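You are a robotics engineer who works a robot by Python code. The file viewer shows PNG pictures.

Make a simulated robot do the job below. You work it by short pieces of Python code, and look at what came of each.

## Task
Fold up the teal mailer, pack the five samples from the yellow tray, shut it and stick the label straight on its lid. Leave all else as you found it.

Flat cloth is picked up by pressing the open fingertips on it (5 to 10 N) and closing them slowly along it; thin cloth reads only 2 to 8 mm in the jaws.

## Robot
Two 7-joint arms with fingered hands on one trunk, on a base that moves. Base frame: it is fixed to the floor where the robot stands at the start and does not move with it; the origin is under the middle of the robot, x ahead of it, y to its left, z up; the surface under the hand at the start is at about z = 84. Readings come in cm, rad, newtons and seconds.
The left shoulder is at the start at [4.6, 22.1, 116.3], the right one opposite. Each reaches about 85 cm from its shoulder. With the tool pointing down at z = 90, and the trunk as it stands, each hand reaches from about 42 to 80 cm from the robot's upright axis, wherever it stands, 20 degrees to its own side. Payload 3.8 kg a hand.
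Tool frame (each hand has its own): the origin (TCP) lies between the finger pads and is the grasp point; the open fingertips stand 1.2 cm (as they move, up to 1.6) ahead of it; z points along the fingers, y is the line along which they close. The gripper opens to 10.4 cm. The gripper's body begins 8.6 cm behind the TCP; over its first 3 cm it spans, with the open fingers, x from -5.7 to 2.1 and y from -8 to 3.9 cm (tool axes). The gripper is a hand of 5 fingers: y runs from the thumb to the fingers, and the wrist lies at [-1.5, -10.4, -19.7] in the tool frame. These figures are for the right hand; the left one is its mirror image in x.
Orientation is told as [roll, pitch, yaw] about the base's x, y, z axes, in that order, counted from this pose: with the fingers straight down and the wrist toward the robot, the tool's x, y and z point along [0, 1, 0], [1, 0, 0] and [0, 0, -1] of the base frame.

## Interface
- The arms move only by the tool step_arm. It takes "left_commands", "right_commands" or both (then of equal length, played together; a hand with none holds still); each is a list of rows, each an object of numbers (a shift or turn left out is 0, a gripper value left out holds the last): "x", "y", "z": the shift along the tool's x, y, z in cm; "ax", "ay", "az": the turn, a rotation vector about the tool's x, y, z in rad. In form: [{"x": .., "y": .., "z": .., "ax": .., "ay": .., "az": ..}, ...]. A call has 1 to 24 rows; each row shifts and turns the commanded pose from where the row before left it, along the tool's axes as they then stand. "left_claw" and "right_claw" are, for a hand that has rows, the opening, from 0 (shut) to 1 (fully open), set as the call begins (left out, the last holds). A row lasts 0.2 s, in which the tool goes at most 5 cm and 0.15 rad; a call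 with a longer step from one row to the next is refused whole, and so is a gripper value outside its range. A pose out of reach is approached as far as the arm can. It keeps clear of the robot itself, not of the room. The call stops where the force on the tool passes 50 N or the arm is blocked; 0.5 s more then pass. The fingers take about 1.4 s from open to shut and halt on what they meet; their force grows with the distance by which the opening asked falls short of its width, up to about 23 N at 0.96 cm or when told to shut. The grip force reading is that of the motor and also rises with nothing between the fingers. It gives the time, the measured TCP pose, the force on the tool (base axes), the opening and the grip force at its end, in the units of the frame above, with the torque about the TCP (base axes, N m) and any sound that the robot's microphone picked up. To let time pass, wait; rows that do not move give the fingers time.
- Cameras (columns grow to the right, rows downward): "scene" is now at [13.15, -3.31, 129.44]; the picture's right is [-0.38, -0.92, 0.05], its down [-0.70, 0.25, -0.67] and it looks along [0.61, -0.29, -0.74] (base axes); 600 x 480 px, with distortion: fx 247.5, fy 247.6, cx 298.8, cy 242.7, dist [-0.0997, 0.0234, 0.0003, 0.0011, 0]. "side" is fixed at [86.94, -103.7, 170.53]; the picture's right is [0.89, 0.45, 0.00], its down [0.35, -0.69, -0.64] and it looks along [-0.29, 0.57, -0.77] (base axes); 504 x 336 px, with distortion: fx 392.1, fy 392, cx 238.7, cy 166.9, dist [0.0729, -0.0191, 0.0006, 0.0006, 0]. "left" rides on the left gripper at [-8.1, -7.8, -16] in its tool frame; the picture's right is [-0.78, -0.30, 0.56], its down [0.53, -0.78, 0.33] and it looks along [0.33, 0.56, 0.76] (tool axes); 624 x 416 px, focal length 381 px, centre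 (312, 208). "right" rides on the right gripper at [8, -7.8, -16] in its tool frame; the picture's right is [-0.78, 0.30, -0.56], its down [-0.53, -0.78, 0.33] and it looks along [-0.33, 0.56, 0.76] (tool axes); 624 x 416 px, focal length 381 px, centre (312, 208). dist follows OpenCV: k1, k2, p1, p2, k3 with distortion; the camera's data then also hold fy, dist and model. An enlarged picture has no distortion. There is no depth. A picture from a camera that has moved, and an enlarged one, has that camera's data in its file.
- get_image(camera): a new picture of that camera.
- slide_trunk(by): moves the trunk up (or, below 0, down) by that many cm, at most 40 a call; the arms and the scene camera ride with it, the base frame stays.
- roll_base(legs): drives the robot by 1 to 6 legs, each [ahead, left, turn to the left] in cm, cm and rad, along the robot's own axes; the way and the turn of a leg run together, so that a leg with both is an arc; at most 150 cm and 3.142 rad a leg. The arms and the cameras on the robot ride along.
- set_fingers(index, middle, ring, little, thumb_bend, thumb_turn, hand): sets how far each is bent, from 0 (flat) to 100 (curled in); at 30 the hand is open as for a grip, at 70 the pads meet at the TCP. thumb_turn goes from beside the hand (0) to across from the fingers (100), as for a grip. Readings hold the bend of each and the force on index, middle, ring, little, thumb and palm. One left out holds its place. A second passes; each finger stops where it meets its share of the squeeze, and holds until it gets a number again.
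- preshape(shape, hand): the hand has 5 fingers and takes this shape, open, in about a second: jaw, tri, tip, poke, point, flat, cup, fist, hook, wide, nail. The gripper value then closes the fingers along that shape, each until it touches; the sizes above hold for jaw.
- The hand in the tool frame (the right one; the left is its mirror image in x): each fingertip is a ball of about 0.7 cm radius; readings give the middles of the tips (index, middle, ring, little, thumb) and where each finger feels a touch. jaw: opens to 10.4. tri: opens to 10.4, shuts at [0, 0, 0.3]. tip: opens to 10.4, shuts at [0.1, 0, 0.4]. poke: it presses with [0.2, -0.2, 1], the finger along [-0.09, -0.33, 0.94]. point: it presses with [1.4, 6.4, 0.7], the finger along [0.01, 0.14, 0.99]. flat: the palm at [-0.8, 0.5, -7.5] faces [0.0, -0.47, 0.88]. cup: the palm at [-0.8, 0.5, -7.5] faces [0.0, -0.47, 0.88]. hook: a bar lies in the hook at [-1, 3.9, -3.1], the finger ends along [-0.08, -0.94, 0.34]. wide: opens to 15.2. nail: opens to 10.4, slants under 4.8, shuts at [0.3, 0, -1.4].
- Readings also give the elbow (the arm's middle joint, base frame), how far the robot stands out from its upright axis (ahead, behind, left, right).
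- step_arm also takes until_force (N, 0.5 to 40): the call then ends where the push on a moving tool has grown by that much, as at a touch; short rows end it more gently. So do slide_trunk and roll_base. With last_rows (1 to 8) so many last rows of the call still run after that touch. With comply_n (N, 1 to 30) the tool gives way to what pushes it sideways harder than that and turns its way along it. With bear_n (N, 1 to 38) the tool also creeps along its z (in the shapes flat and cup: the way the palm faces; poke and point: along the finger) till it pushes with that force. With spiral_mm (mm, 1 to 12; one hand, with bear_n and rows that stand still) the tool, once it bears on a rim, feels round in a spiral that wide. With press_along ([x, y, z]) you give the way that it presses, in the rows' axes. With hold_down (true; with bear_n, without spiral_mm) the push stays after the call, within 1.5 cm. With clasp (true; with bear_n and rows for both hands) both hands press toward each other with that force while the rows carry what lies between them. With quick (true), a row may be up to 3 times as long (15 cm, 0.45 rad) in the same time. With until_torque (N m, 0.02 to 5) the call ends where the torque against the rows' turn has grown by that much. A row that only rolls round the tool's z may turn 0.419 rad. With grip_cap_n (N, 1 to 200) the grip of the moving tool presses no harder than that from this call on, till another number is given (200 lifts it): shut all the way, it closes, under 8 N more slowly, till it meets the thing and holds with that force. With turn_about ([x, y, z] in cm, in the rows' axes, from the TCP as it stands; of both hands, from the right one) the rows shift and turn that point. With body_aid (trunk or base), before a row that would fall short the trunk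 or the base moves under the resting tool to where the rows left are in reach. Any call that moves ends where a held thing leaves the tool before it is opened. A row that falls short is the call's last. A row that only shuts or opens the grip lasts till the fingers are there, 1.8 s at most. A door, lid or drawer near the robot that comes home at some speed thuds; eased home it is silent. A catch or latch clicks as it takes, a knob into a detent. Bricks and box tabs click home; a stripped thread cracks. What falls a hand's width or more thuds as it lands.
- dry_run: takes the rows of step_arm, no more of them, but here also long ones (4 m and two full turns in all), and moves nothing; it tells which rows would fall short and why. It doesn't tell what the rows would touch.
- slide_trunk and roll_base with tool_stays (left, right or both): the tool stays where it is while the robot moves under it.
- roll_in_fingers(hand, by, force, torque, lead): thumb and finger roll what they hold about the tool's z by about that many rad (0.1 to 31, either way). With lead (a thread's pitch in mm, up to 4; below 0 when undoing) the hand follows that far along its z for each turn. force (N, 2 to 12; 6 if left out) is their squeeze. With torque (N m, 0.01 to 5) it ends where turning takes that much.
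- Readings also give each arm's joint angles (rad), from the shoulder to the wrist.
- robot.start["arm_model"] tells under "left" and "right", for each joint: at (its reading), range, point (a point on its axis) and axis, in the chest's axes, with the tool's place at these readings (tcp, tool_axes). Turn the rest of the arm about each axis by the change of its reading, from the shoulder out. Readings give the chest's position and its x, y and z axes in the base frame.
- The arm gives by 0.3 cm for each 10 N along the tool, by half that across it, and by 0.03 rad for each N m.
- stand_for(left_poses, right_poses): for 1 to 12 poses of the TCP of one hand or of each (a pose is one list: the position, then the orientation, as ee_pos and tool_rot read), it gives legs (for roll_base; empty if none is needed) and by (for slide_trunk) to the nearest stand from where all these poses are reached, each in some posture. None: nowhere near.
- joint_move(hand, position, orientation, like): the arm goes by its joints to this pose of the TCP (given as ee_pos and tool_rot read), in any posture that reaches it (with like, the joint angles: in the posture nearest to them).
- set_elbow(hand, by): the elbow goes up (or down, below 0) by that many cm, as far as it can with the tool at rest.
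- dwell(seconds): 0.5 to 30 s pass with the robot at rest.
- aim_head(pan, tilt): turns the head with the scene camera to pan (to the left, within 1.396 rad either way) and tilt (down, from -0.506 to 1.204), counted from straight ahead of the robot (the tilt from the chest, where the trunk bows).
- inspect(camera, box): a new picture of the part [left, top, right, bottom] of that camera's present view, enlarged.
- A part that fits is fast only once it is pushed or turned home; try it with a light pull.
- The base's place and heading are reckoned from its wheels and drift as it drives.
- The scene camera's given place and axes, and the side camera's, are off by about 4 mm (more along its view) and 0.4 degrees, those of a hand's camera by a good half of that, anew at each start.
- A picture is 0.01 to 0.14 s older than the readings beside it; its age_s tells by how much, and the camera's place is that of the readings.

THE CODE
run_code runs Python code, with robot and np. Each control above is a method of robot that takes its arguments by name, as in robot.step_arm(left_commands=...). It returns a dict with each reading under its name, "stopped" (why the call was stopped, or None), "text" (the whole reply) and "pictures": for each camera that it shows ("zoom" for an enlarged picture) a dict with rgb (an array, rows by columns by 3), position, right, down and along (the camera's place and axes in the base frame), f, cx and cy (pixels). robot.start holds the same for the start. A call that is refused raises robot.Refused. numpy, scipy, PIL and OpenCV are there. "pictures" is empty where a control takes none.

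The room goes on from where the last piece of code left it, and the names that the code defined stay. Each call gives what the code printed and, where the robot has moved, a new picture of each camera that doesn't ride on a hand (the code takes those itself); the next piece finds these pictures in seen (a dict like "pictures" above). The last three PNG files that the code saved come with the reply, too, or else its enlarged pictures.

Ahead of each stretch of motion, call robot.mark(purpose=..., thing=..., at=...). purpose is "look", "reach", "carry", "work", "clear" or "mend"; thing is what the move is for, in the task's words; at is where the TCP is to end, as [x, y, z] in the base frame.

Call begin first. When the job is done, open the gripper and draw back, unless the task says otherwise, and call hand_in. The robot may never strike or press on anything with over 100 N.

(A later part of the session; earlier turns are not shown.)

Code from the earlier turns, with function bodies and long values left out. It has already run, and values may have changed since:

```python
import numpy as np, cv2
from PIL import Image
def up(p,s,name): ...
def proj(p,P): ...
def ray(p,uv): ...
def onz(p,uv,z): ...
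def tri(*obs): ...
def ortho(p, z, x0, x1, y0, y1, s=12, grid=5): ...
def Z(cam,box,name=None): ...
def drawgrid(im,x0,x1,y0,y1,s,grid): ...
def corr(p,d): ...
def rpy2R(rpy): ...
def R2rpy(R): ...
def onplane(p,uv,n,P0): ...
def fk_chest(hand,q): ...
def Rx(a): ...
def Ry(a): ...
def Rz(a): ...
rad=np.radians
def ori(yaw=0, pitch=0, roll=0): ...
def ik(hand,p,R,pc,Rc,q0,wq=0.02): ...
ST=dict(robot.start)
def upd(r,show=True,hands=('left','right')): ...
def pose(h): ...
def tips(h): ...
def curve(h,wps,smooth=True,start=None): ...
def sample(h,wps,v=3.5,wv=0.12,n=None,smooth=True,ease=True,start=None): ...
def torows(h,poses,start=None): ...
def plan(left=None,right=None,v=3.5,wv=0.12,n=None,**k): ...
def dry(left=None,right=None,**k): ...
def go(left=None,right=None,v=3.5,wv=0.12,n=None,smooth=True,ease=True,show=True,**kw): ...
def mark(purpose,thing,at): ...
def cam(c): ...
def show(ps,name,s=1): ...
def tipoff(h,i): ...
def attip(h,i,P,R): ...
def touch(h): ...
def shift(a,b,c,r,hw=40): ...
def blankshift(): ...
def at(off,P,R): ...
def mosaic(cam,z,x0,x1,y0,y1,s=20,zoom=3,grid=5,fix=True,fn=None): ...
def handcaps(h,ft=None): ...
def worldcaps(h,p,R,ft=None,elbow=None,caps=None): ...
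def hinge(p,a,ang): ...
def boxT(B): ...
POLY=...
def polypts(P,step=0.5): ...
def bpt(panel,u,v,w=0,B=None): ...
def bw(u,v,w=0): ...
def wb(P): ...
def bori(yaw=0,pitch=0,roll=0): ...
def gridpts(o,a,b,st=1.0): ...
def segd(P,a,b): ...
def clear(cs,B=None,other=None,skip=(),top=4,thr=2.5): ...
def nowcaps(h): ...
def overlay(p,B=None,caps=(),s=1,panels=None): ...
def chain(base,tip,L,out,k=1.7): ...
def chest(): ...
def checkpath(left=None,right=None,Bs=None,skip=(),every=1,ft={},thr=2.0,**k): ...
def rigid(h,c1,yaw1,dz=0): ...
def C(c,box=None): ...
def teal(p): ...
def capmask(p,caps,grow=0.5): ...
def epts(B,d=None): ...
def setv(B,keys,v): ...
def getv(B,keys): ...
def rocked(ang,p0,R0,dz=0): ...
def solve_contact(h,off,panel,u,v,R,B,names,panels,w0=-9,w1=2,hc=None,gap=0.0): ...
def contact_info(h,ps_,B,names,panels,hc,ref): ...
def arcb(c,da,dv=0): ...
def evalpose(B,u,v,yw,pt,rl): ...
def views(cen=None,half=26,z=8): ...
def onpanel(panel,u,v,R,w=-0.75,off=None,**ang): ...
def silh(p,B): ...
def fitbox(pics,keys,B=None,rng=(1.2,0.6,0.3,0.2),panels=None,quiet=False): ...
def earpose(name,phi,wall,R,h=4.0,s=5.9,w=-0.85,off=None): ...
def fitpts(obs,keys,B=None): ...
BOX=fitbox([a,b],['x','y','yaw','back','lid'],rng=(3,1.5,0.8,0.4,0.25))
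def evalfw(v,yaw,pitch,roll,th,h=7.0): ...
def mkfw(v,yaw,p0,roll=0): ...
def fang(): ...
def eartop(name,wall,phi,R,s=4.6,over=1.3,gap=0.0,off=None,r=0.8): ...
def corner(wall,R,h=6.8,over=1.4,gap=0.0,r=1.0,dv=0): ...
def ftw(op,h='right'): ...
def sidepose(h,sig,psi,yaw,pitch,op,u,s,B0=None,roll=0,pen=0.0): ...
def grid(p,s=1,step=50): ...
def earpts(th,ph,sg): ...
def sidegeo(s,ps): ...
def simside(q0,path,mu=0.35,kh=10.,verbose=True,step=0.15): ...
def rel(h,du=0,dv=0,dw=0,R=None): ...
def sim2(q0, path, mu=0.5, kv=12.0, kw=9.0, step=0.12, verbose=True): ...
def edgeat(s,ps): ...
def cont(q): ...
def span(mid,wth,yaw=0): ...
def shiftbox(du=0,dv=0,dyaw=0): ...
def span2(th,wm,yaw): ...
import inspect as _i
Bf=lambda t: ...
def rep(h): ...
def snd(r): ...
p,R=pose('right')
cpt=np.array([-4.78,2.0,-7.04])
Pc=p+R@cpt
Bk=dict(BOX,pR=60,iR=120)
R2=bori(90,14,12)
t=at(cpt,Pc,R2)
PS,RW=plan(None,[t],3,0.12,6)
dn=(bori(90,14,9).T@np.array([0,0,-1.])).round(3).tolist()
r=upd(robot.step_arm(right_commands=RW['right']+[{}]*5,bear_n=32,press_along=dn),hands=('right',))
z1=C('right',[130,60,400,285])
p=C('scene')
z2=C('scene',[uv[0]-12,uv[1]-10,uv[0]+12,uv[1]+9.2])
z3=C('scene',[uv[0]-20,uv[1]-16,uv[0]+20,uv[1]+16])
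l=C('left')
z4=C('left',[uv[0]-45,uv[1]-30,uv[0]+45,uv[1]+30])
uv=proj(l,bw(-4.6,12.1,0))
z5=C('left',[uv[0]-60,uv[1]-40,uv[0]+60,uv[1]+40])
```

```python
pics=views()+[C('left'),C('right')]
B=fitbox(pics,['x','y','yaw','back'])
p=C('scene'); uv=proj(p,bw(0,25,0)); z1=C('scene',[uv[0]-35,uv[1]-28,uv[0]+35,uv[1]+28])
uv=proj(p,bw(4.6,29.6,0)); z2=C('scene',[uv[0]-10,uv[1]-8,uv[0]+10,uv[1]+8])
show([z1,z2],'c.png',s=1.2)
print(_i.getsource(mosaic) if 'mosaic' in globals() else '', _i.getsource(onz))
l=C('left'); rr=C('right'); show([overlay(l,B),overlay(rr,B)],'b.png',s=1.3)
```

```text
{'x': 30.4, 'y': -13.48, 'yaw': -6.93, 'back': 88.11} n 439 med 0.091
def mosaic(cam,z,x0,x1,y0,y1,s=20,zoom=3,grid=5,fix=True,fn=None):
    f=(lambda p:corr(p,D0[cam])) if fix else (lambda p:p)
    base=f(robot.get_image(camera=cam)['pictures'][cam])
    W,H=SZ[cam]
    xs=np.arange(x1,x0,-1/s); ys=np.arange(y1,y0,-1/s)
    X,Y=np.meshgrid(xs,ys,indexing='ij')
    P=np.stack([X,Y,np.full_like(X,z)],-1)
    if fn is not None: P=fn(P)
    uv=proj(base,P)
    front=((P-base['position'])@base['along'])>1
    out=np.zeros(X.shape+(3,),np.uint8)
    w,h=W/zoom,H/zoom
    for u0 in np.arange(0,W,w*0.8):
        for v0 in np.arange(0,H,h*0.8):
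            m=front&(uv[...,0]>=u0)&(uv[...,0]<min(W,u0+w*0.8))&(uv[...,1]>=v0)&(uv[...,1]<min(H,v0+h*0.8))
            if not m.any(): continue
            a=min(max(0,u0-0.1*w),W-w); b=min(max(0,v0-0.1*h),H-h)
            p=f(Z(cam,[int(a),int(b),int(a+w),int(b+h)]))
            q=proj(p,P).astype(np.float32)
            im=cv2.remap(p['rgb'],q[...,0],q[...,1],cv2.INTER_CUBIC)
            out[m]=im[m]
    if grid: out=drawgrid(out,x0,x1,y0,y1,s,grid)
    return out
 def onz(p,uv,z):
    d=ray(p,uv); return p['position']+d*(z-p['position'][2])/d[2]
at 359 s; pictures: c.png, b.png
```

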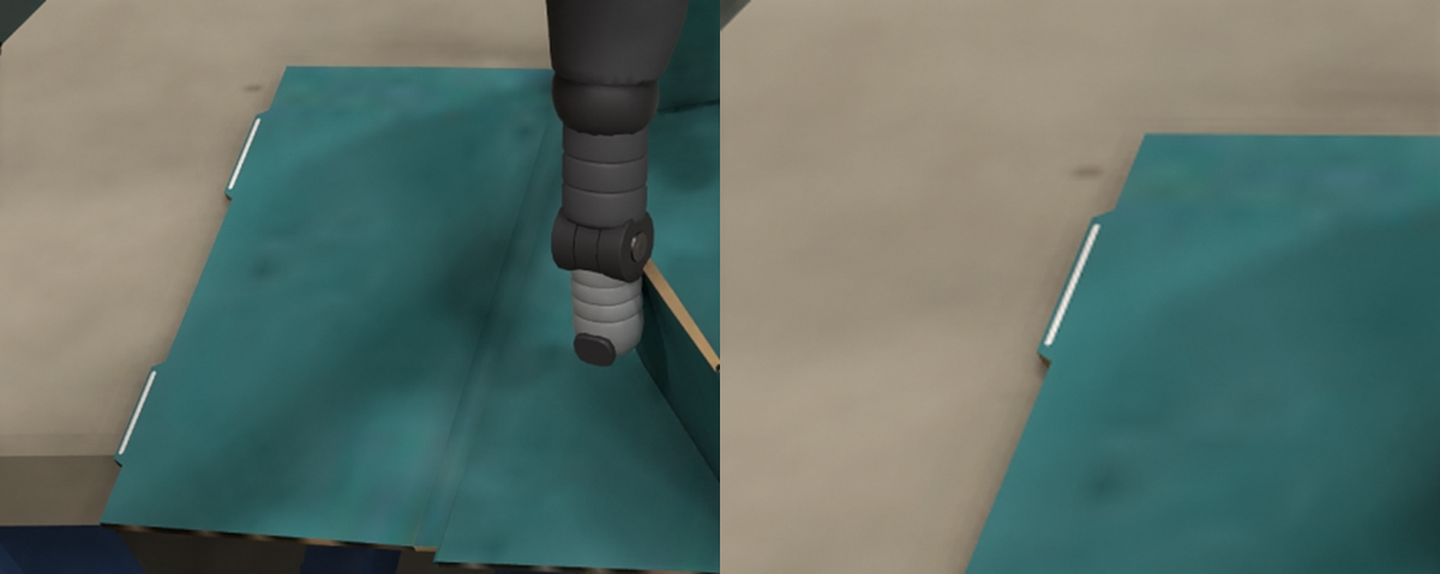

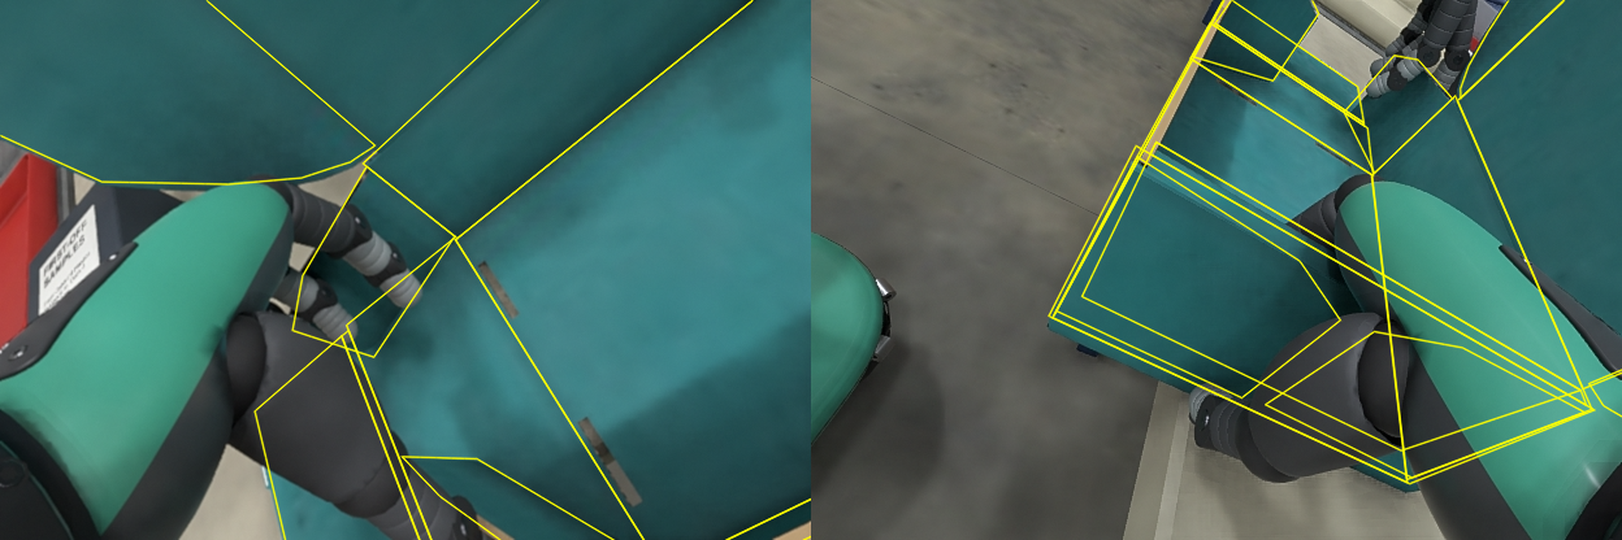

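```python
BOX.update({k:B[k] for k in('c','yaw','back')})
def onw(p,uv,w=0): return wb(onz(p,np.array(uv,float),BOX['c'][2]+w))
for nm,uv in dict(corner=(1145,134),root1=(1114,210),tip1=(1092,218),tip2=(1038,350),root2=(1051,362),edge=(968,572),bead1=(1096,226),bead2=(1049,344)).items():
    print(nm,onw(z2,((uv[0]-720)/1.2,uv[1]/1.2)).round(2))
for nm,uv in dict(ic=(103,522),sp_in=(414,545),sp_out=(437,547),sp_out2=(434,561)).items(): print(nm,onw(z1,(uv[0]/1.2,uv[1]/1.2)).round(2))
for nm,uv in dict(a=(263,123),b=(308,87),c=(532,428),d=(482,464),cr1=(435,490),cr2=(210,130)).items(): print(nm,onw(z4,(uv[0]/1.2,uv[1]/1.2)).round(2))
for nm,uv in dict(a=(978,69),b=(1023,40),c=(1289,446),d=(1241,473),cr1=(1000,190),cr2=(1150,440)).items(): print(nm,onw(z5,((uv[0]-749)/1.2,uv[1]/1.2)).round(2))
```

```text
corner [ 8.06 29.79  0.  ]
root1 [ 6.33 29.78  0.  ]
tip1 [ 6.13 30.09  0.  ]
tip2 [ 3.25 30.08  0.  ]
root2 [ 3.01 29.79  0.  ]
edge [-1.27 29.74  0.  ]
bead1 [ 5.96 29.97  0.  ]
bead2 [ 3.38 29.94  0.  ]
ic [-7.67 29.69  0.  ]
sp_in [-8.   21.77  0.  ]
sp_out [-8.03 21.18  0.  ]
sp_out2 [-8.44 21.15  0.  ]
a [ 6.18 12.49  0.  ]
b [ 6.19 12.03  0.  ]
c [ 2.67 12.02  0.  ]
d [ 2.67 12.48  0.  ]
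cr1 [ 2.72 12.89  0.  ]
cr2 [ 6.43 12.89  0.  ]
a [-2.79 12.48  0.  ]
b [-2.78 12.01  0.  ]
c [-6.3  12.01  0.  ]
d [-6.3  12.44  0.  ]
cr1 [-3.7  12.88  0.  ]
cr2 [-5.82 12.92  0.  ]
at 359 s; pictures: none, as the robot has not moved
```

```python
r=upd(robot.set_fingers(hand='right',index=79,middle=79),hands=('right',)); rep('right'); snd(r)
p=C('scene'); uv=proj(p,bw(-8,-12.5,8)); z2=C('scene',[uv[0]-12,uv[1]-10,uv[0]+12,uv[1]+9.2])
show([z2],'c.png',s=1.2)
```

```text
t 359.8 stopped: None {'left_mean force': [1.25, 1.45, 0.85], 'left_touch': [None, [0.73, 6.33, -2.15], None, None, [-0.85, -6.11, -1.61]], 'right_mean force': [3.61, -1.48, 32.4], 'right_touch': [[0.62, 0.06, 0.26], [-1.04, 0.17, -0.01], None, [-4.88, 1.82, -7.7], [-0.48, -1.21, 0.65]]}
  right [26.44, -25.38, 85.51] [  9.1 -13.9  81.3] F [3.2, -0.5, 30.2] w 0.94 ff [2.3, 2.6, 0.0, 21.0, 11.1, 3.6] elb [ -2. -50. 105.]
right tcp [ -2.49 -12.29   1.16] touch [[-3.14, -12.18, 1.02], [-1.46, -12.12, 1.05], None, [3.54, -12.36, 8.23], [-2.15, -13.31, 0.17]] F [3.2, -0.5, 30.2] [2.3, 2.6, 0.0, 21.0, 11.1, 3.6]
SOUND []
at 360 s; pictures: scene, side, c.png
```

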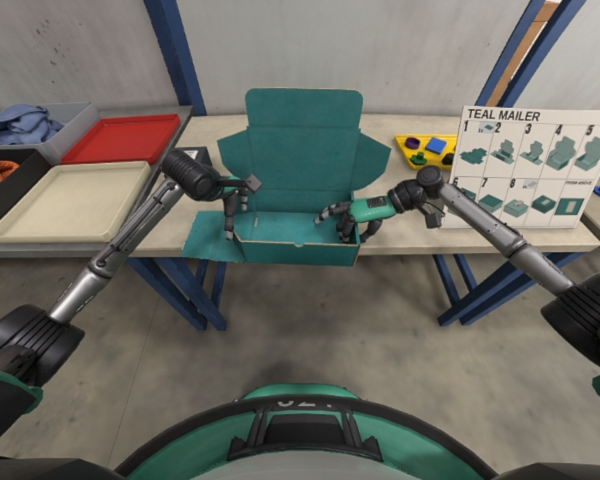

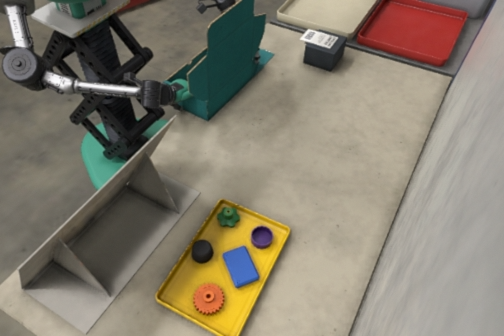

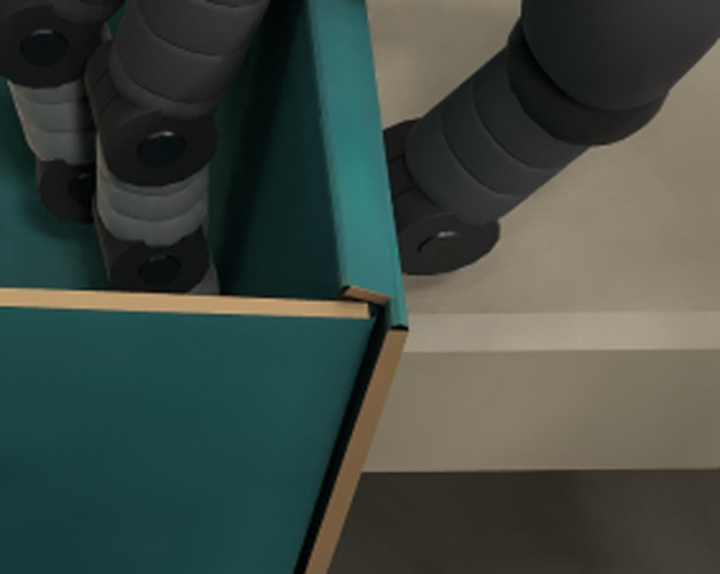

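```python
p,R=pose('right'); cpt=np.array([-4.88,1.82,-7.7]); Pc=p+R@cpt
R2=Rz(BOX['yaw'])@Rz(rad(90))@Rx(rad(5))@Rz(-rad(90))@Rz(-BOX['yaw'])@R
t=at(cpt,Pc+[0,0,0.6],R2)
PS,RW=plan(None,[t],3,0.12,3); dn=(R2.T@np.array([0,0,-1.])).round(3).tolist()
r=upd(robot.step_arm(right_commands=RW['right']+[{}]*3,bear_n=10,press_along=dn,grip_cap_n=18),hands=('right',)); rep('right'); snd(r)
r=upd(robot.step_arm(right_commands=[{}]*8,bear_n=36,press_along=dn,grip_cap_n=14),hands=('right',)); rep('right'); snd(r)
p=C('scene'); uv=proj(p,bw(-8,-12.5,8)); z2=C('scene',[uv[0]-12,uv[1]-10,uv[0]+12,uv[1]+9.2])
show([z2],'c.png',s=1.2); print(ST['right_fingertips'],ST['right_bend'])
```

```text
t 361.5 stopped: None {'left_mean force': [-0.56, 1.72, 0.33], 'left_touch': [None, [0.77, 6.33, -2.12], None, None, [-0.84, -6.12, -1.68]], 'right_mean force': [3.19, 2.14, 11.96], 'right_touch': [[0.66, 0.02, 0.15], [-1.12, 0.09, 0.01], None, [-5.06, 1.82, -7.71], [-0.59, -0.91, 0.37]], "right joints allow a turn about the tool's z of": [4.014, -1.222]}
  right [25.54, -25.24, 86.42] [ 15.9 -13.4  79.6] F [3.3, 0.8, 12.2] w 0.94 ff [2.1, 2.3, 0.0, 11.8, 2.6, 2.6] elb [ -1. -50. 105.]
right tcp [ -3.4  -12.26   2.07] touch [[-4.08, -12.21, 2.11], [-2.32, -12.17, 1.78], None, [3.59, -12.31, 8.35], [-2.98, -13.06, 1.36]] F [3.3, 0.8, 12.2] [2.1, 2.3, 0.0, 11.8, 2.6, 2.6]
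SOUND []
t 363.2 stopped: None {'left_mean force': [0.84, 0.99, 0.22], 'left_touch': [None, [0.67, 6.32, -2.08], [3.15, 5.09, -1.7], None, [-0.76, -6.11, -1.63]], 'right_mean force': [1.63, 1.38, 29.31], 'right_touch': [[0.61, 0.03, 0.19], [-1.01, 0.01, -0.11], None, [-4.88, 1.69, -7.79], [-0.36, -1.05, 0.36]], "right joints allow a turn about the tool's z of": [4.189, -1.047]}
  right [25.71, -25.07, 85.95] [ 13.7 -13.8  80.3] F [0.9, 1.1, 35.4] w 0.83 ff [1.7, 2.2, 0.1, 22.0, 4.9, 10.8] elb [ -2. -50. 105.]
right tcp [ -3.25 -12.07   1.6 ] touch [[-3.89, -12.0, 1.57], [-2.25, -12.08, 1.47], None, [3.33, -12.29, 8.23], [-3.04, -13.0, 0.93]] F [0.9, 1.1, 35.4] [1.7, 2.2, 0.1, 22.0, 4.9, 10.8]
SOUND []
[[0.62, 0.6, 0.27], [-0.98, 0.65, 0.16], [-3.21, 9.23, -1.88], [-5.43, 7.52, -3.48], [-0.36, -1.56, 0.13]] [71.0, 71.0, 5.0, 0.0, 63.0, 100.0]
at 363 s; pictures: scene, side, c.png
```

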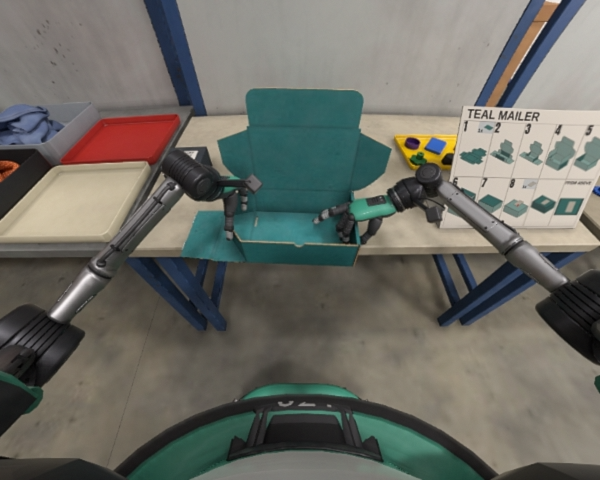

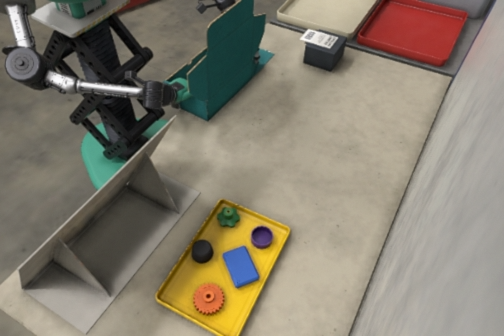

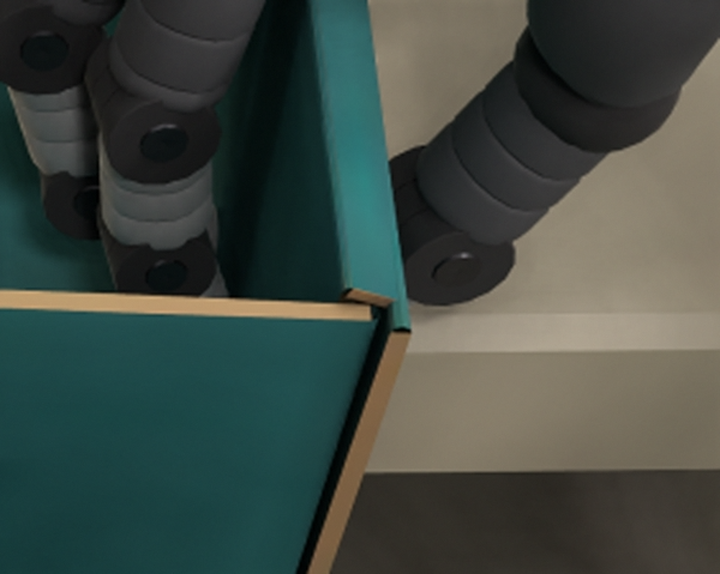

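```python
def spz():
    p=C('scene'); uv=proj(p,bw(-8,-12.5,8)); return C('scene',[uv[0]-12,uv[1]-10,uv[0]+12,uv[1]+9.2])
r=upd(robot.step_arm(right_commands=[{'z':-0.5},{'z':-0.5},{'z':-0.3}],grip_cap_n=200),hands=('right',)); rep('right'); snd(r); za=spz()
r=upd(robot.set_fingers(hand='right',index=84,middle=84,thumb_bend=80),hands=('right',)); rep('right'); snd(r); zb=spz()
print(ST['right_fingertips'],ST['right_bend'])
show([za,zb],'c.png',s=1.2)
```

```text
t 364.0 stopped: None {'left_touch': [None, [0.73, 6.23, -2.08], None, None, [-0.75, -6.15, -1.62]], 'right_touch': [[0.53, 0.06, 0.2], [-0.99, 0.12, -0.03], None, [-4.97, 1.78, -7.73], [-0.41, -0.9, 0.37]], "right joints allow a turn about the tool's z of": [4.189, -1.047]}
  right [25.67, -25.29, 86.18] [ 14.6 -13.6  80.2] F [0.3, 4.4, 17.6] w 0.91 ff [2.4, 2.7, 0.0, 15.9, 2.1, 4.6] elb [ -2. -50. 105.]
right tcp [ -3.27 -12.3    1.83] touch [[-3.83, -12.2, 1.79], [-2.29, -12.18, 1.64], None, [3.5, -12.37, 8.3], [-3.0, -13.08, 1.17]] F [0.3, 4.4, 17.6] [2.4, 2.7, 0.0, 15.9, 2.1, 4.6]
SOUND []
t 365.0 stopped: None {'left_mean force': [-0.45, 1.2, 1.08], 'left_touch': [None, [0.68, 6.22, -2.05], None, None, [-0.79, -6.07, -1.61]], 'right_mean force': [0.51, 4.92, 17.37], 'right_touch': [[0.64, 0.09, 0.03], [-0.8, 0.17, 0.1], None, [-4.95, 1.81, -7.63], [-0.32, -0.92, 0.39]]}
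  right [25.7, -25.31, 86.24] [ 14.6 -13.2  80.4] F [1.3, 3.3, 17.1] w 0.67 ff [5.2, 9.2, 0.1, 16.3, 12.5, 4.9] elb [ -2. -50. 105.]
right tcp [ -3.24 -12.31   1.89] touch [[-3.86, -12.23, 2.04], [-2.48, -12.12, 1.64], None, [3.49, -12.26, 8.28], [-3.06, -13.11, 1.23]] F [1.3, 3.3, 17.1] [5.2, 9.2, 0.1, 16.3, 12.5, 4.9]
SOUND []
[[0.62, 0.6, 0.27], [-0.81, 0.66, 0.14], [-3.21, 9.23, -1.88], [-5.47, 7.66, -3.75], [-0.28, -1.44, 0.3]] [71.0, 71.0, 5.0, 0.0, 67.0, 100.0]
at 365 s; pictures: scene, side, c.png
```

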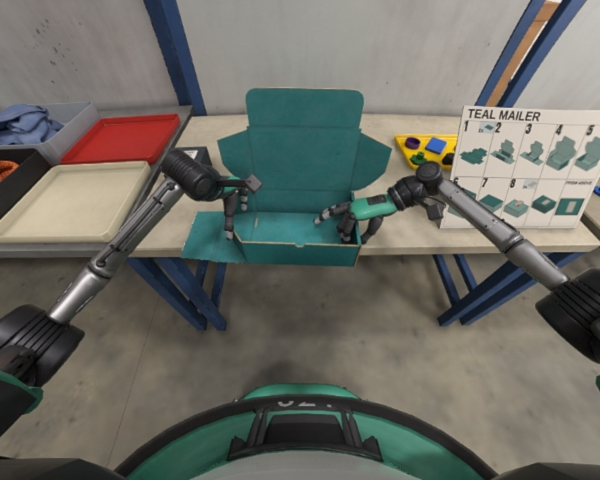

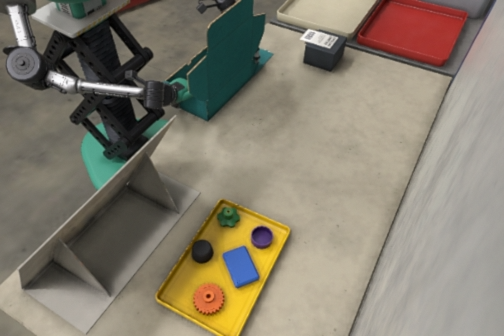

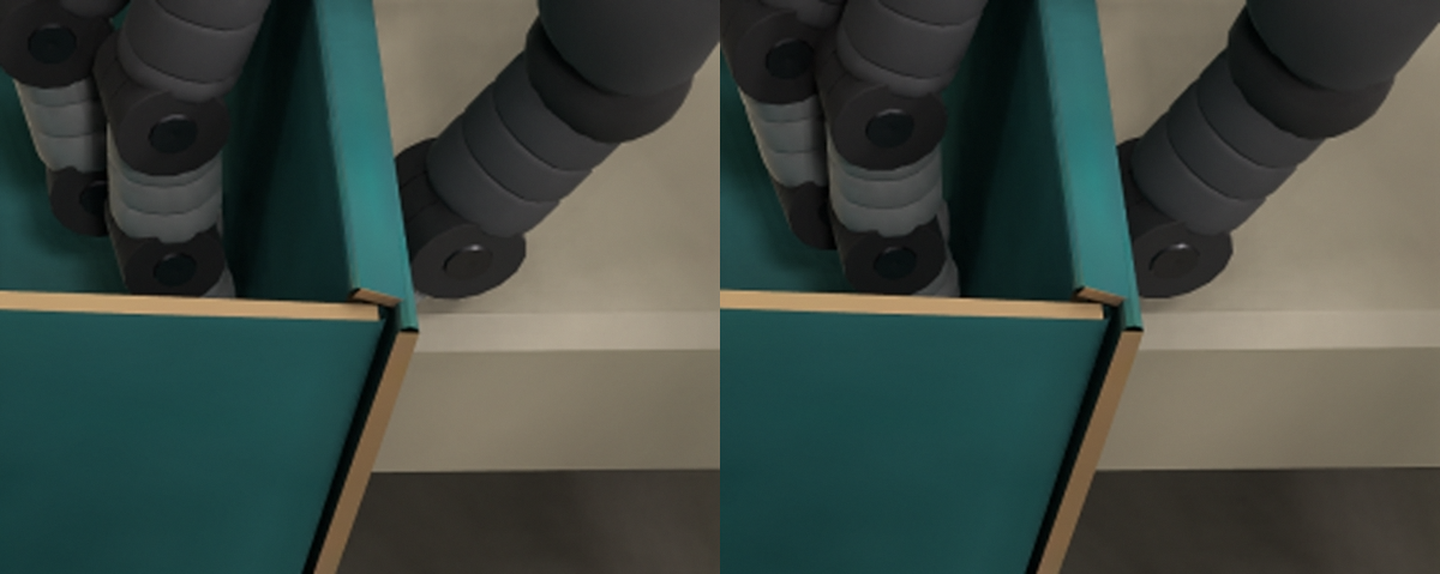

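```python
p,R=pose('right'); dn=(R.T@np.array([0,0,-1.])).round(3).tolist()
r=upd(robot.step_arm(right_commands=[{}]*9,bear_n=38,press_along=dn),hands=('right',)); rep('right'); snd(r); zb=spz()
print(ST['right_fingertips'],ST['right_bend'])
p=C('scene'); uv=proj(p,bw(3,-11,3)); z2=C('scene',[uv[0]-25,uv[1]-22,uv[0]+25,uv[1]+18])
show([zb,z2],'c.png',s=1.2)
```

```text
t 367.0 stopped: None {'left_mean force': [0.79, 0.75, 1.09], 'left_touch': [None, [0.65, 6.28, -2.18], None, None, [-0.81, -6.05, -1.58]], 'right_mean force': [-0.38, 2.56, 34.64], 'right_touch': [[0.53, 0.11, 0.1], [-0.74, 0.13, -0.1], None, [-4.84, 1.82, -7.72], [-0.16, -1.0, 0.4]], "right joints allow a turn about the tool's z of": [4.189, -1.047]}
  right [25.86, -25.24, 86.05] [ 13.6 -13.5  80.7] F [-0.5, 2.1, 37.9] w 0.62 ff [5.6, 9.2, 0.1, 21.8, 16.4, 6.9] elb [ -2. -50. 105.]
right tcp [ -3.09 -12.22   1.7 ] touch [[-3.62, -12.1, 1.75], [-2.34, -12.11, 1.66], None, [3.44, -12.2, 8.32], [-3.06, -13.1, 1.05]] F [-0.5, 2.1, 37.9] [5.6, 9.2, 0.1, 21.8, 16.4, 6.9]
SOUND []
[[0.61, 0.58, 0.23], [-0.82, 0.58, 0.0], [-3.21, 9.23, -1.88], [-5.49, 7.82, -3.89], [-0.22, -1.31, 0.26]] [71.0, 71.0, 5.0, 0.0, 67.0, 100.0]
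at 367 s; pictures: scene, side, c.png
```

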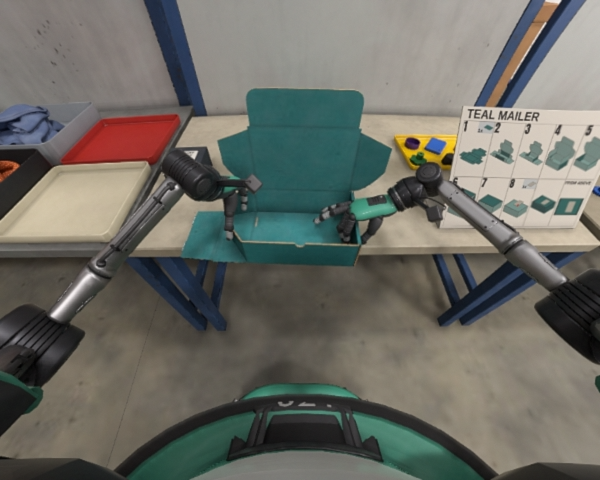

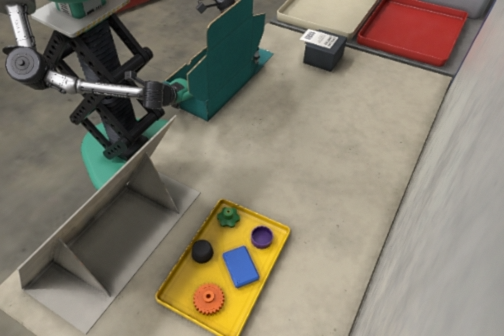

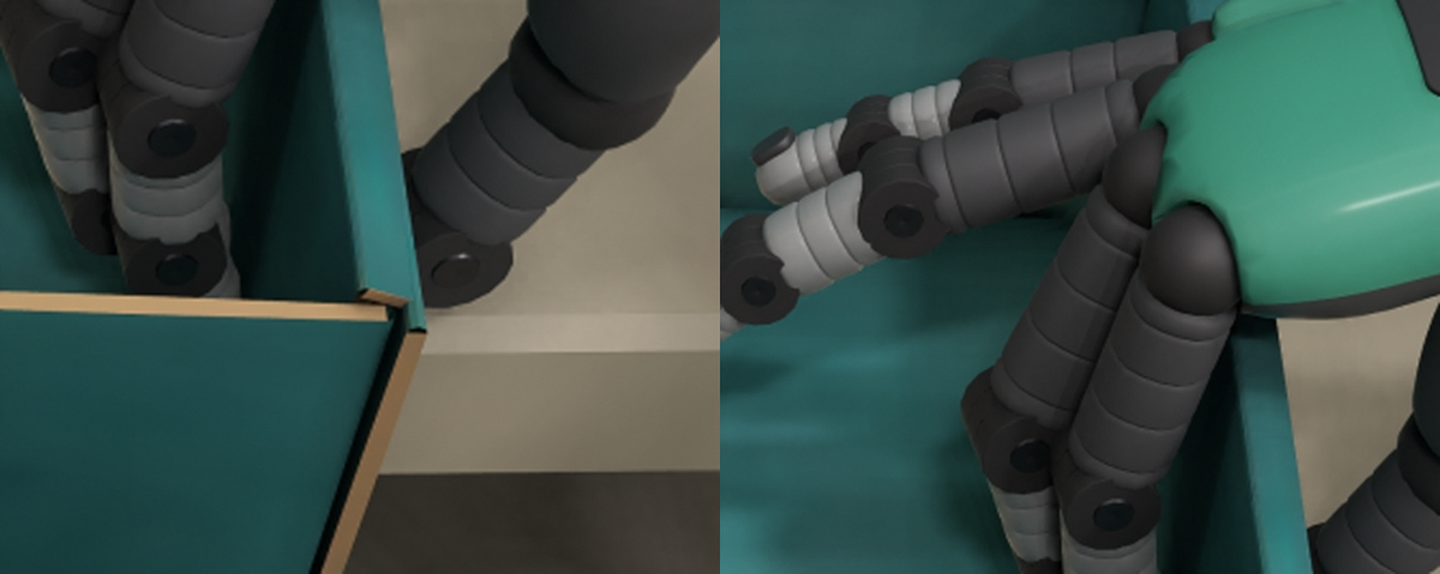

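```python
mark('mend','teal mailer: lock right tabs',pose('right')[0])
def brot(R,du=0,dv=0,dw=0):
    from scipy.spatial.transform import Rotation as _R
    return _R.from_rotvec(Rz(BOX['yaw'])@np.radians([du,dv,dw])).as_matrix()@R
p,R=pose('right')
t=(p+[0,0,2.55],brot(R,dv=-10))
r=go(right=[t],n=5); rep('right'); snd(r); za=spz()
print(ST['right_fingertips'],ST['right_bend'])
p=C('scene'); uv=proj(p,bw(0,-11,2)); z2=C('scene',[uv[0]-15,uv[1]-14,uv[0]+15,uv[1]+10])
show([za,z2],'c.png',s=1.2)
```

```text
t 368.4 stopped: None {'left_touch': [None, [0.71, 6.12, -2.08], None, None, [-0.81, -6.07, -1.59]], 'right_touch': [[0.54, 0.24, 0.04], [-0.81, 0.19, -0.03], None, None, [-0.12, -0.97, 0.44]], "right joints allow a turn about the tool's z of": [3.665, -2.094]}
  right [25.59, -25.76, 86.36] [  8.1 -13.6  81.7] F [-0.1, -0.5, -0.3] w 0.63 ff [5.3, 7.5, 0.0, 0.0, 13.5, 0.1] elb [ -4. -51. 105.]
  off target right [-0.27 -0.52 -2.24]
right tcp [ -3.29 -12.77   2.01] touch [[-3.83, -12.54, 2.1], [-2.48, -12.59, 1.97], None, None, [-3.25, -13.61, 1.34]] F [-0.1, -0.5, -0.3] [5.3, 7.5, 0.0, 0.0, 13.5, 0.1]
SOUND []
[[0.61, 0.58, 0.23], [-0.78, 0.62, 0.13], [-3.21, 9.23, -1.88], [-5.29, 7.52, -3.42], [-0.08, -1.39, 0.29]] [71.0, 71.0, 5.0, 2.0, 67.0, 100.0]
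at 368 s; pictures: scene, side, c.png
```

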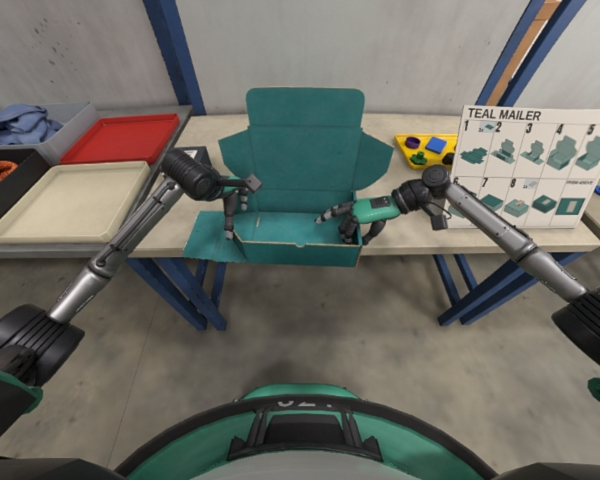

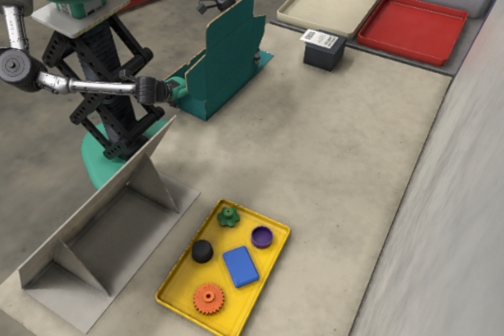

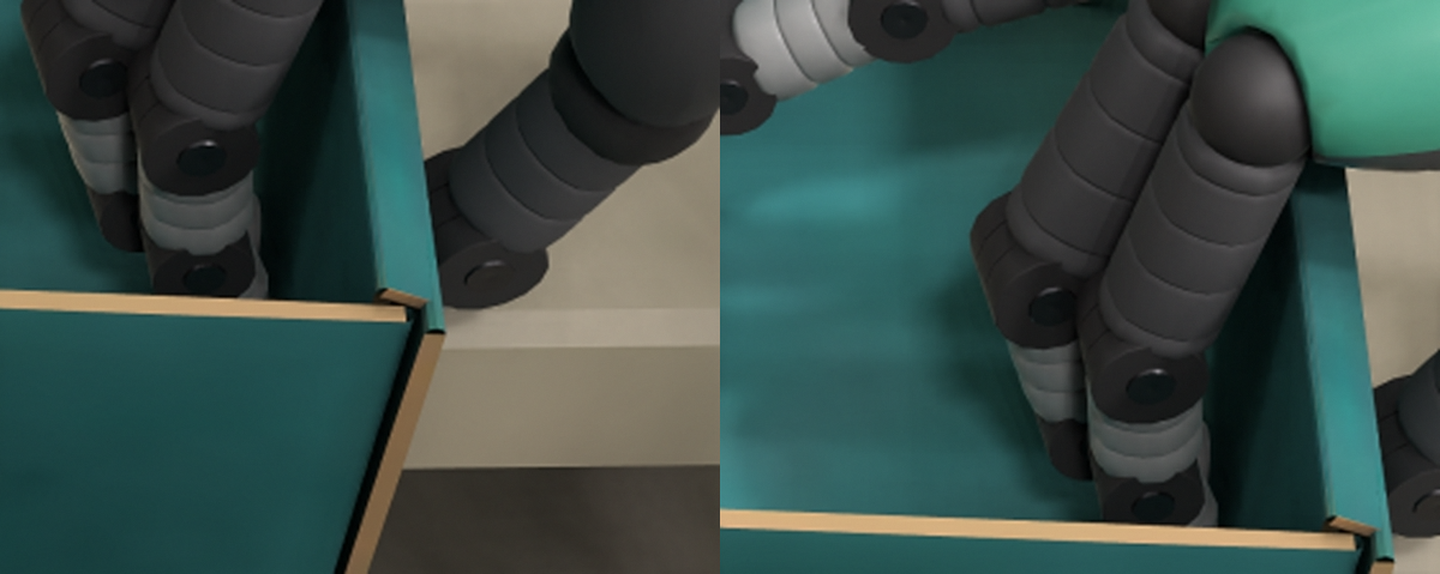

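```python
print({k:POLY[k] for k in('base','front','back','efR','ebR','pR','lid')})
pics=views()+[C('left'),C('right')]
B=fitbox(pics,['x','y','yaw','back','sR']); BOX.update({k:B[k] for k in('c','yaw','back')})
rr=C('right'); uv=proj(rr,bw(-8.3,-12.5,8.3)); z1=C('right',[uv[0]-52,uv[1]-35,uv[0]+52,uv[1]+35])
p=C('scene'); uv=proj(p,bw(-8,13,8)); z2=C('scene',[uv[0]-12,uv[1]-10,uv[0]+12,uv[1]+9.2])
uv=proj(p,bw(8.3,-12.5,8.3)); z3=C('scene',[uv[0]-12,uv[1]-10,uv[0]+12,uv[1]+9.2])
l=C('left'); uv=proj(l,bw(8.5,12.8,8)); z4=C('left',[uv[0]-52,uv[1]-35,uv[0]+52,uv[1]+35])
def br(p,g=0.6): return (255*(p['rgb']/255.)**g).astype(np.uint8)
show([br(z1),br(z2)],'c.png',s=1.3); show([br(z3),br(z4)],'b.png',s=1.3)
```

```text
{'base': [(-8.4, -12.75), (8.4, -12.75), (8.4, 12.75), (-8.4, 12.75)], 'front': [(-8.4, -12.62), (-8.4, 12.62), (-16.55, 12.62), (-16.55, -12.62)], 'back': [(8.4, -12.62), (16.6, -12.62), (16.6, 12.62), (8.4, 12.62)], 'efR': [(-8.7, -12.62), (-8.7, -20.55), (-14.75, -20.55), (-16.0, -18.05), (-16.35, -12.62)], 'ebR': [(8.7, -12.62), (8.7, -20.55), (14.75, -20.55), (16.0, -18.05), (16.35, -12.62)], 'pR': [(-8.15, -21.07), (8.15, -21.07), (8.15, -21.65), (-8.15, -21.65)], 'lid': [(16.6, -11.8), (33.05, -11.8), (33.05, 11.8), (16.6, 11.8)]}
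{'x': 30.25, 'y': -13.85, 'yaw': -7.4, 'back': 87.69, 'sR': 88.55} n 528 med 0.062
at 368 s; pictures: c.png, b.png
```

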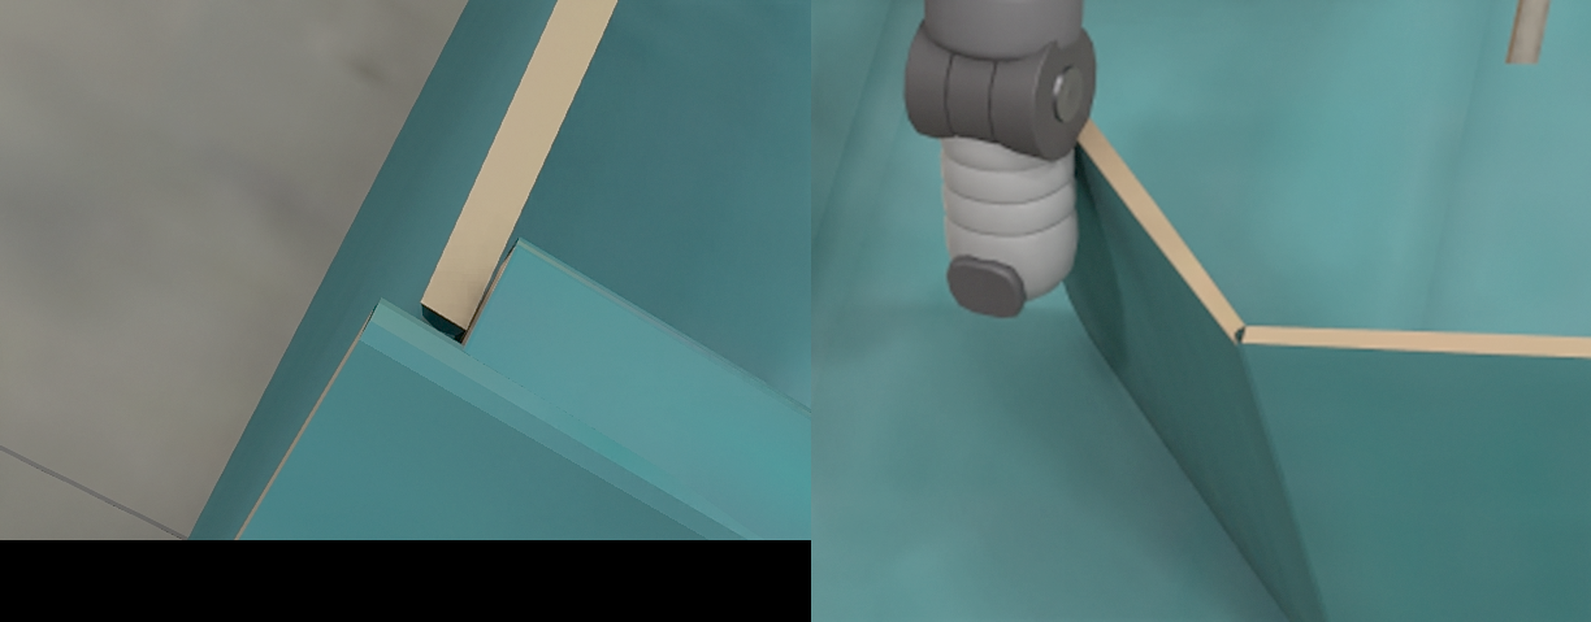

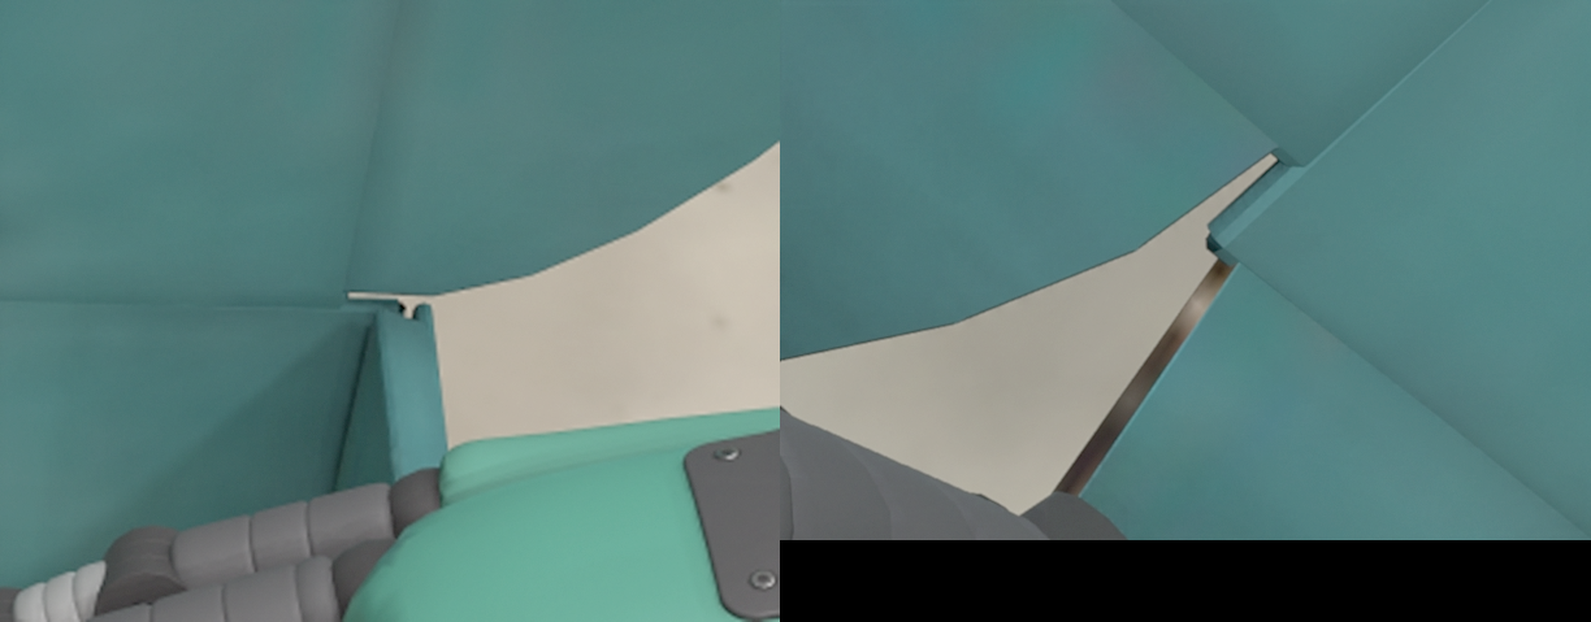

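```python
za=spz()
Image.fromarray(br(za)).crop((280,210,420,330)).resize((1120,960),Image.BICUBIC).save('c.png')
Image.fromarray(br(z1)).crop((260,160,420,290)).resize((1120,910),Image.BICUBIC).save('b.png')
```

```text
at 368 s; pictures: c.png, b.png
```

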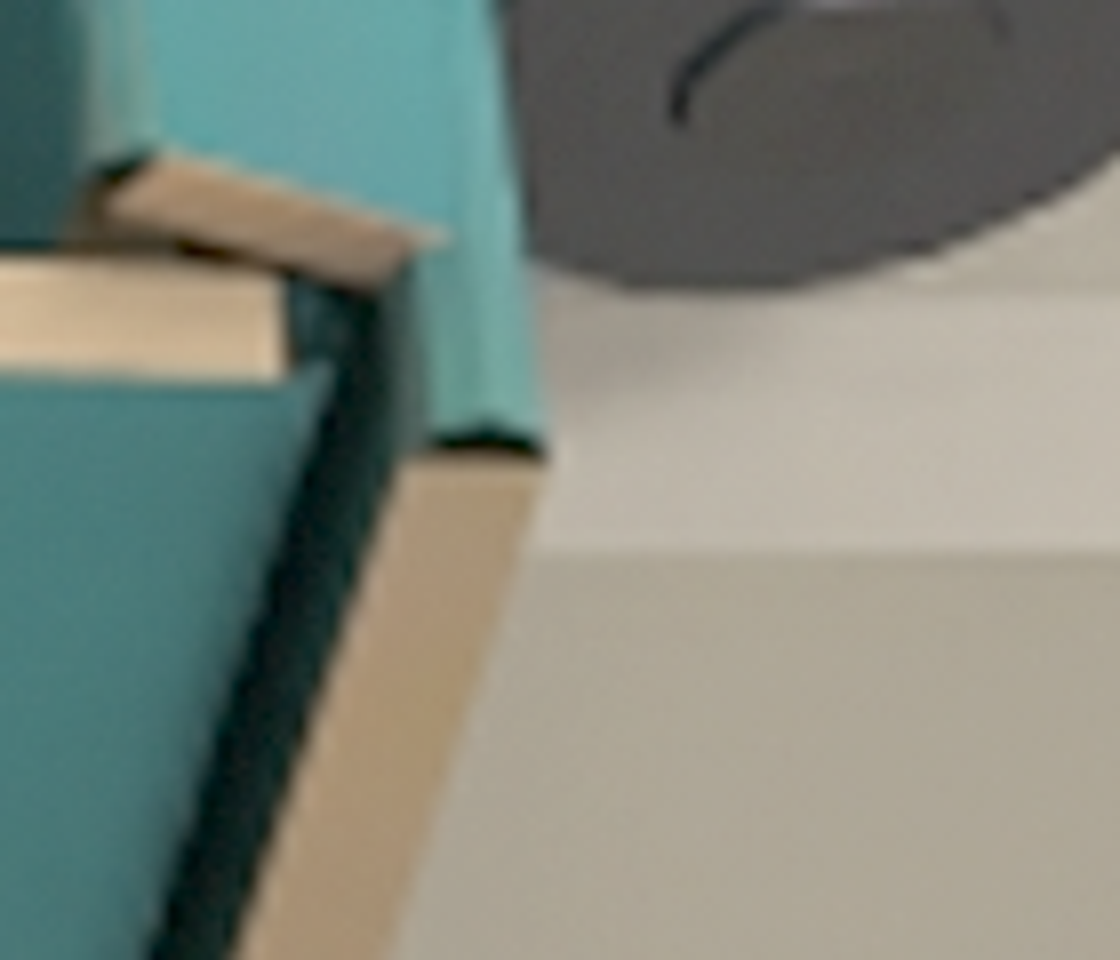

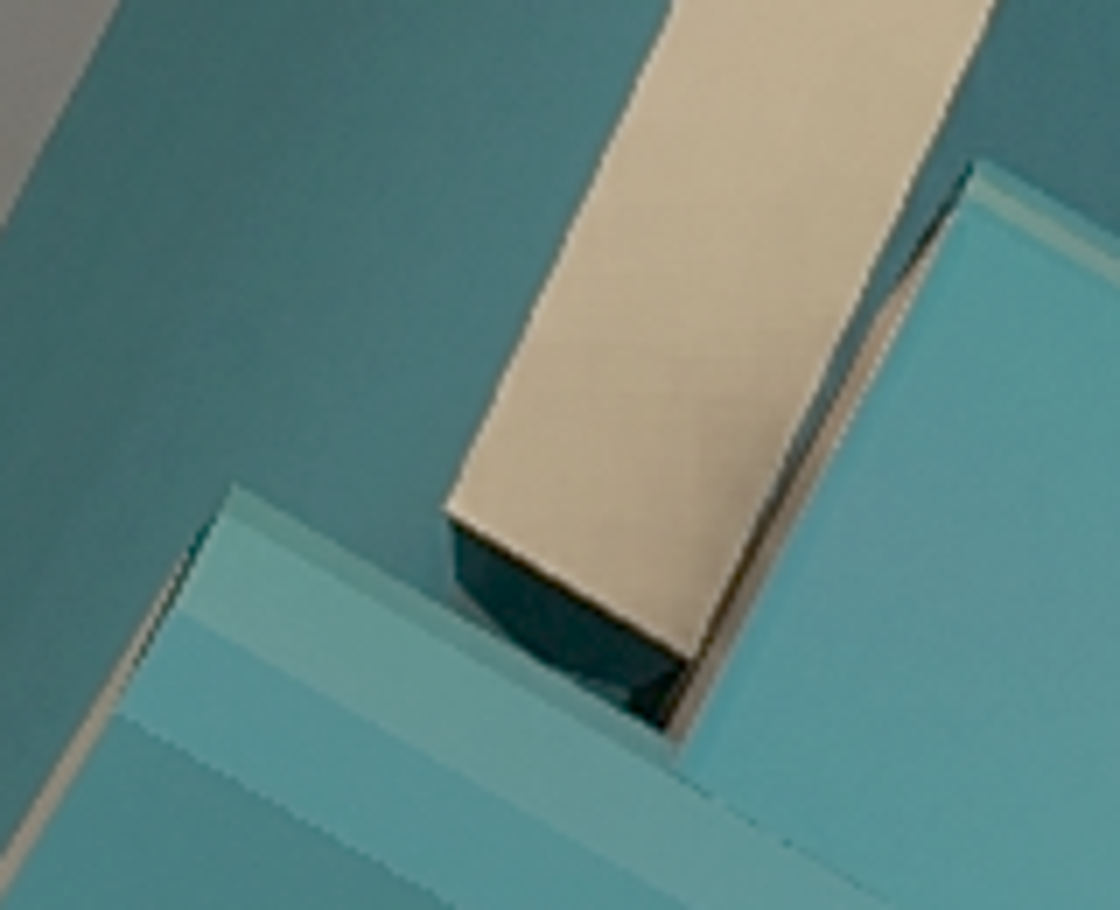

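```python
P_={}
for nm,a,b in [('A',(285,380),(447,510)),('A2',(283,268),(693,660)),('O',(548,462),(115,708)),('S1',(165,153),(965,205)),('S2',(447,238),(678,762)),('S3',(105,205),(880,315))]:
    X,e=tri((za,np.array(a)/8+[280,210]-0.44),(z1,np.array(b)/7+[260,160]-0.43)); P_[nm]=wb(X); print(nm,wb(X).round(3),np.round(e,3))
d=P_['S1']-P_['S2']; print(np.linalg.norm(d),np.degrees(np.arctan2(d[2],d[1])), np.linalg.norm(P_['S1']-P_['S3']),np.linalg.norm(P_['A']-P_['A2']))
```

```text
A [ -8.253 -12.642   8.22 ] [0.097 0.097]
A2 [ -8.007 -12.661   8.231] [0.092 0.092]
O [ -8.426 -13.108   8.223] [0.091 0.091]
S1 [ -8.    -12.377   8.578] [0.101 0.101]
S2 [ -7.999 -12.942   8.339] [0.095 0.095]
S3 [ -7.998 -12.305   8.389] [0.091 0.091]
0.6136630413474584 22.881281205342525 0.20174498954857198 0.24646412157935677
at 368 s; pictures: none, as the robot has not moved
```

```python
rr=C('right'); print(wb(rr['position'])); uv=proj(rr,bw(-8.2,12.8,8.2)); print(uv)
if 0<uv[0]<624 and -20<uv[1]<416:
    y0=max(0,uv[1]-35); z5=C('right',[uv[0]-52,y0,uv[0]+52,y0+70]); show([br(z5)],'b.png',s=1.8)
p=C('scene'); uv=proj(p,bw(-8.2,12.8,8.2)); z6=C('scene',[uv[0]-12,uv[1]-10,uv[0]+12,uv[1]+9.2]); q=proj(z6,bw(-8.2,12.8,8.2)); print(q)
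Image.fromarray(br(z6)).crop((int(q[0])-70,int(q[1])-70,int(q[0])+70,int(q[1])+50)).resize((1120,960),Image.BICUBIC).save('c.png')
```

```text
[ -8.89  -23.703  16.577]
[341.557 -22.993]
[299.942 244.771]
at 368 s; pictures: c.png
```

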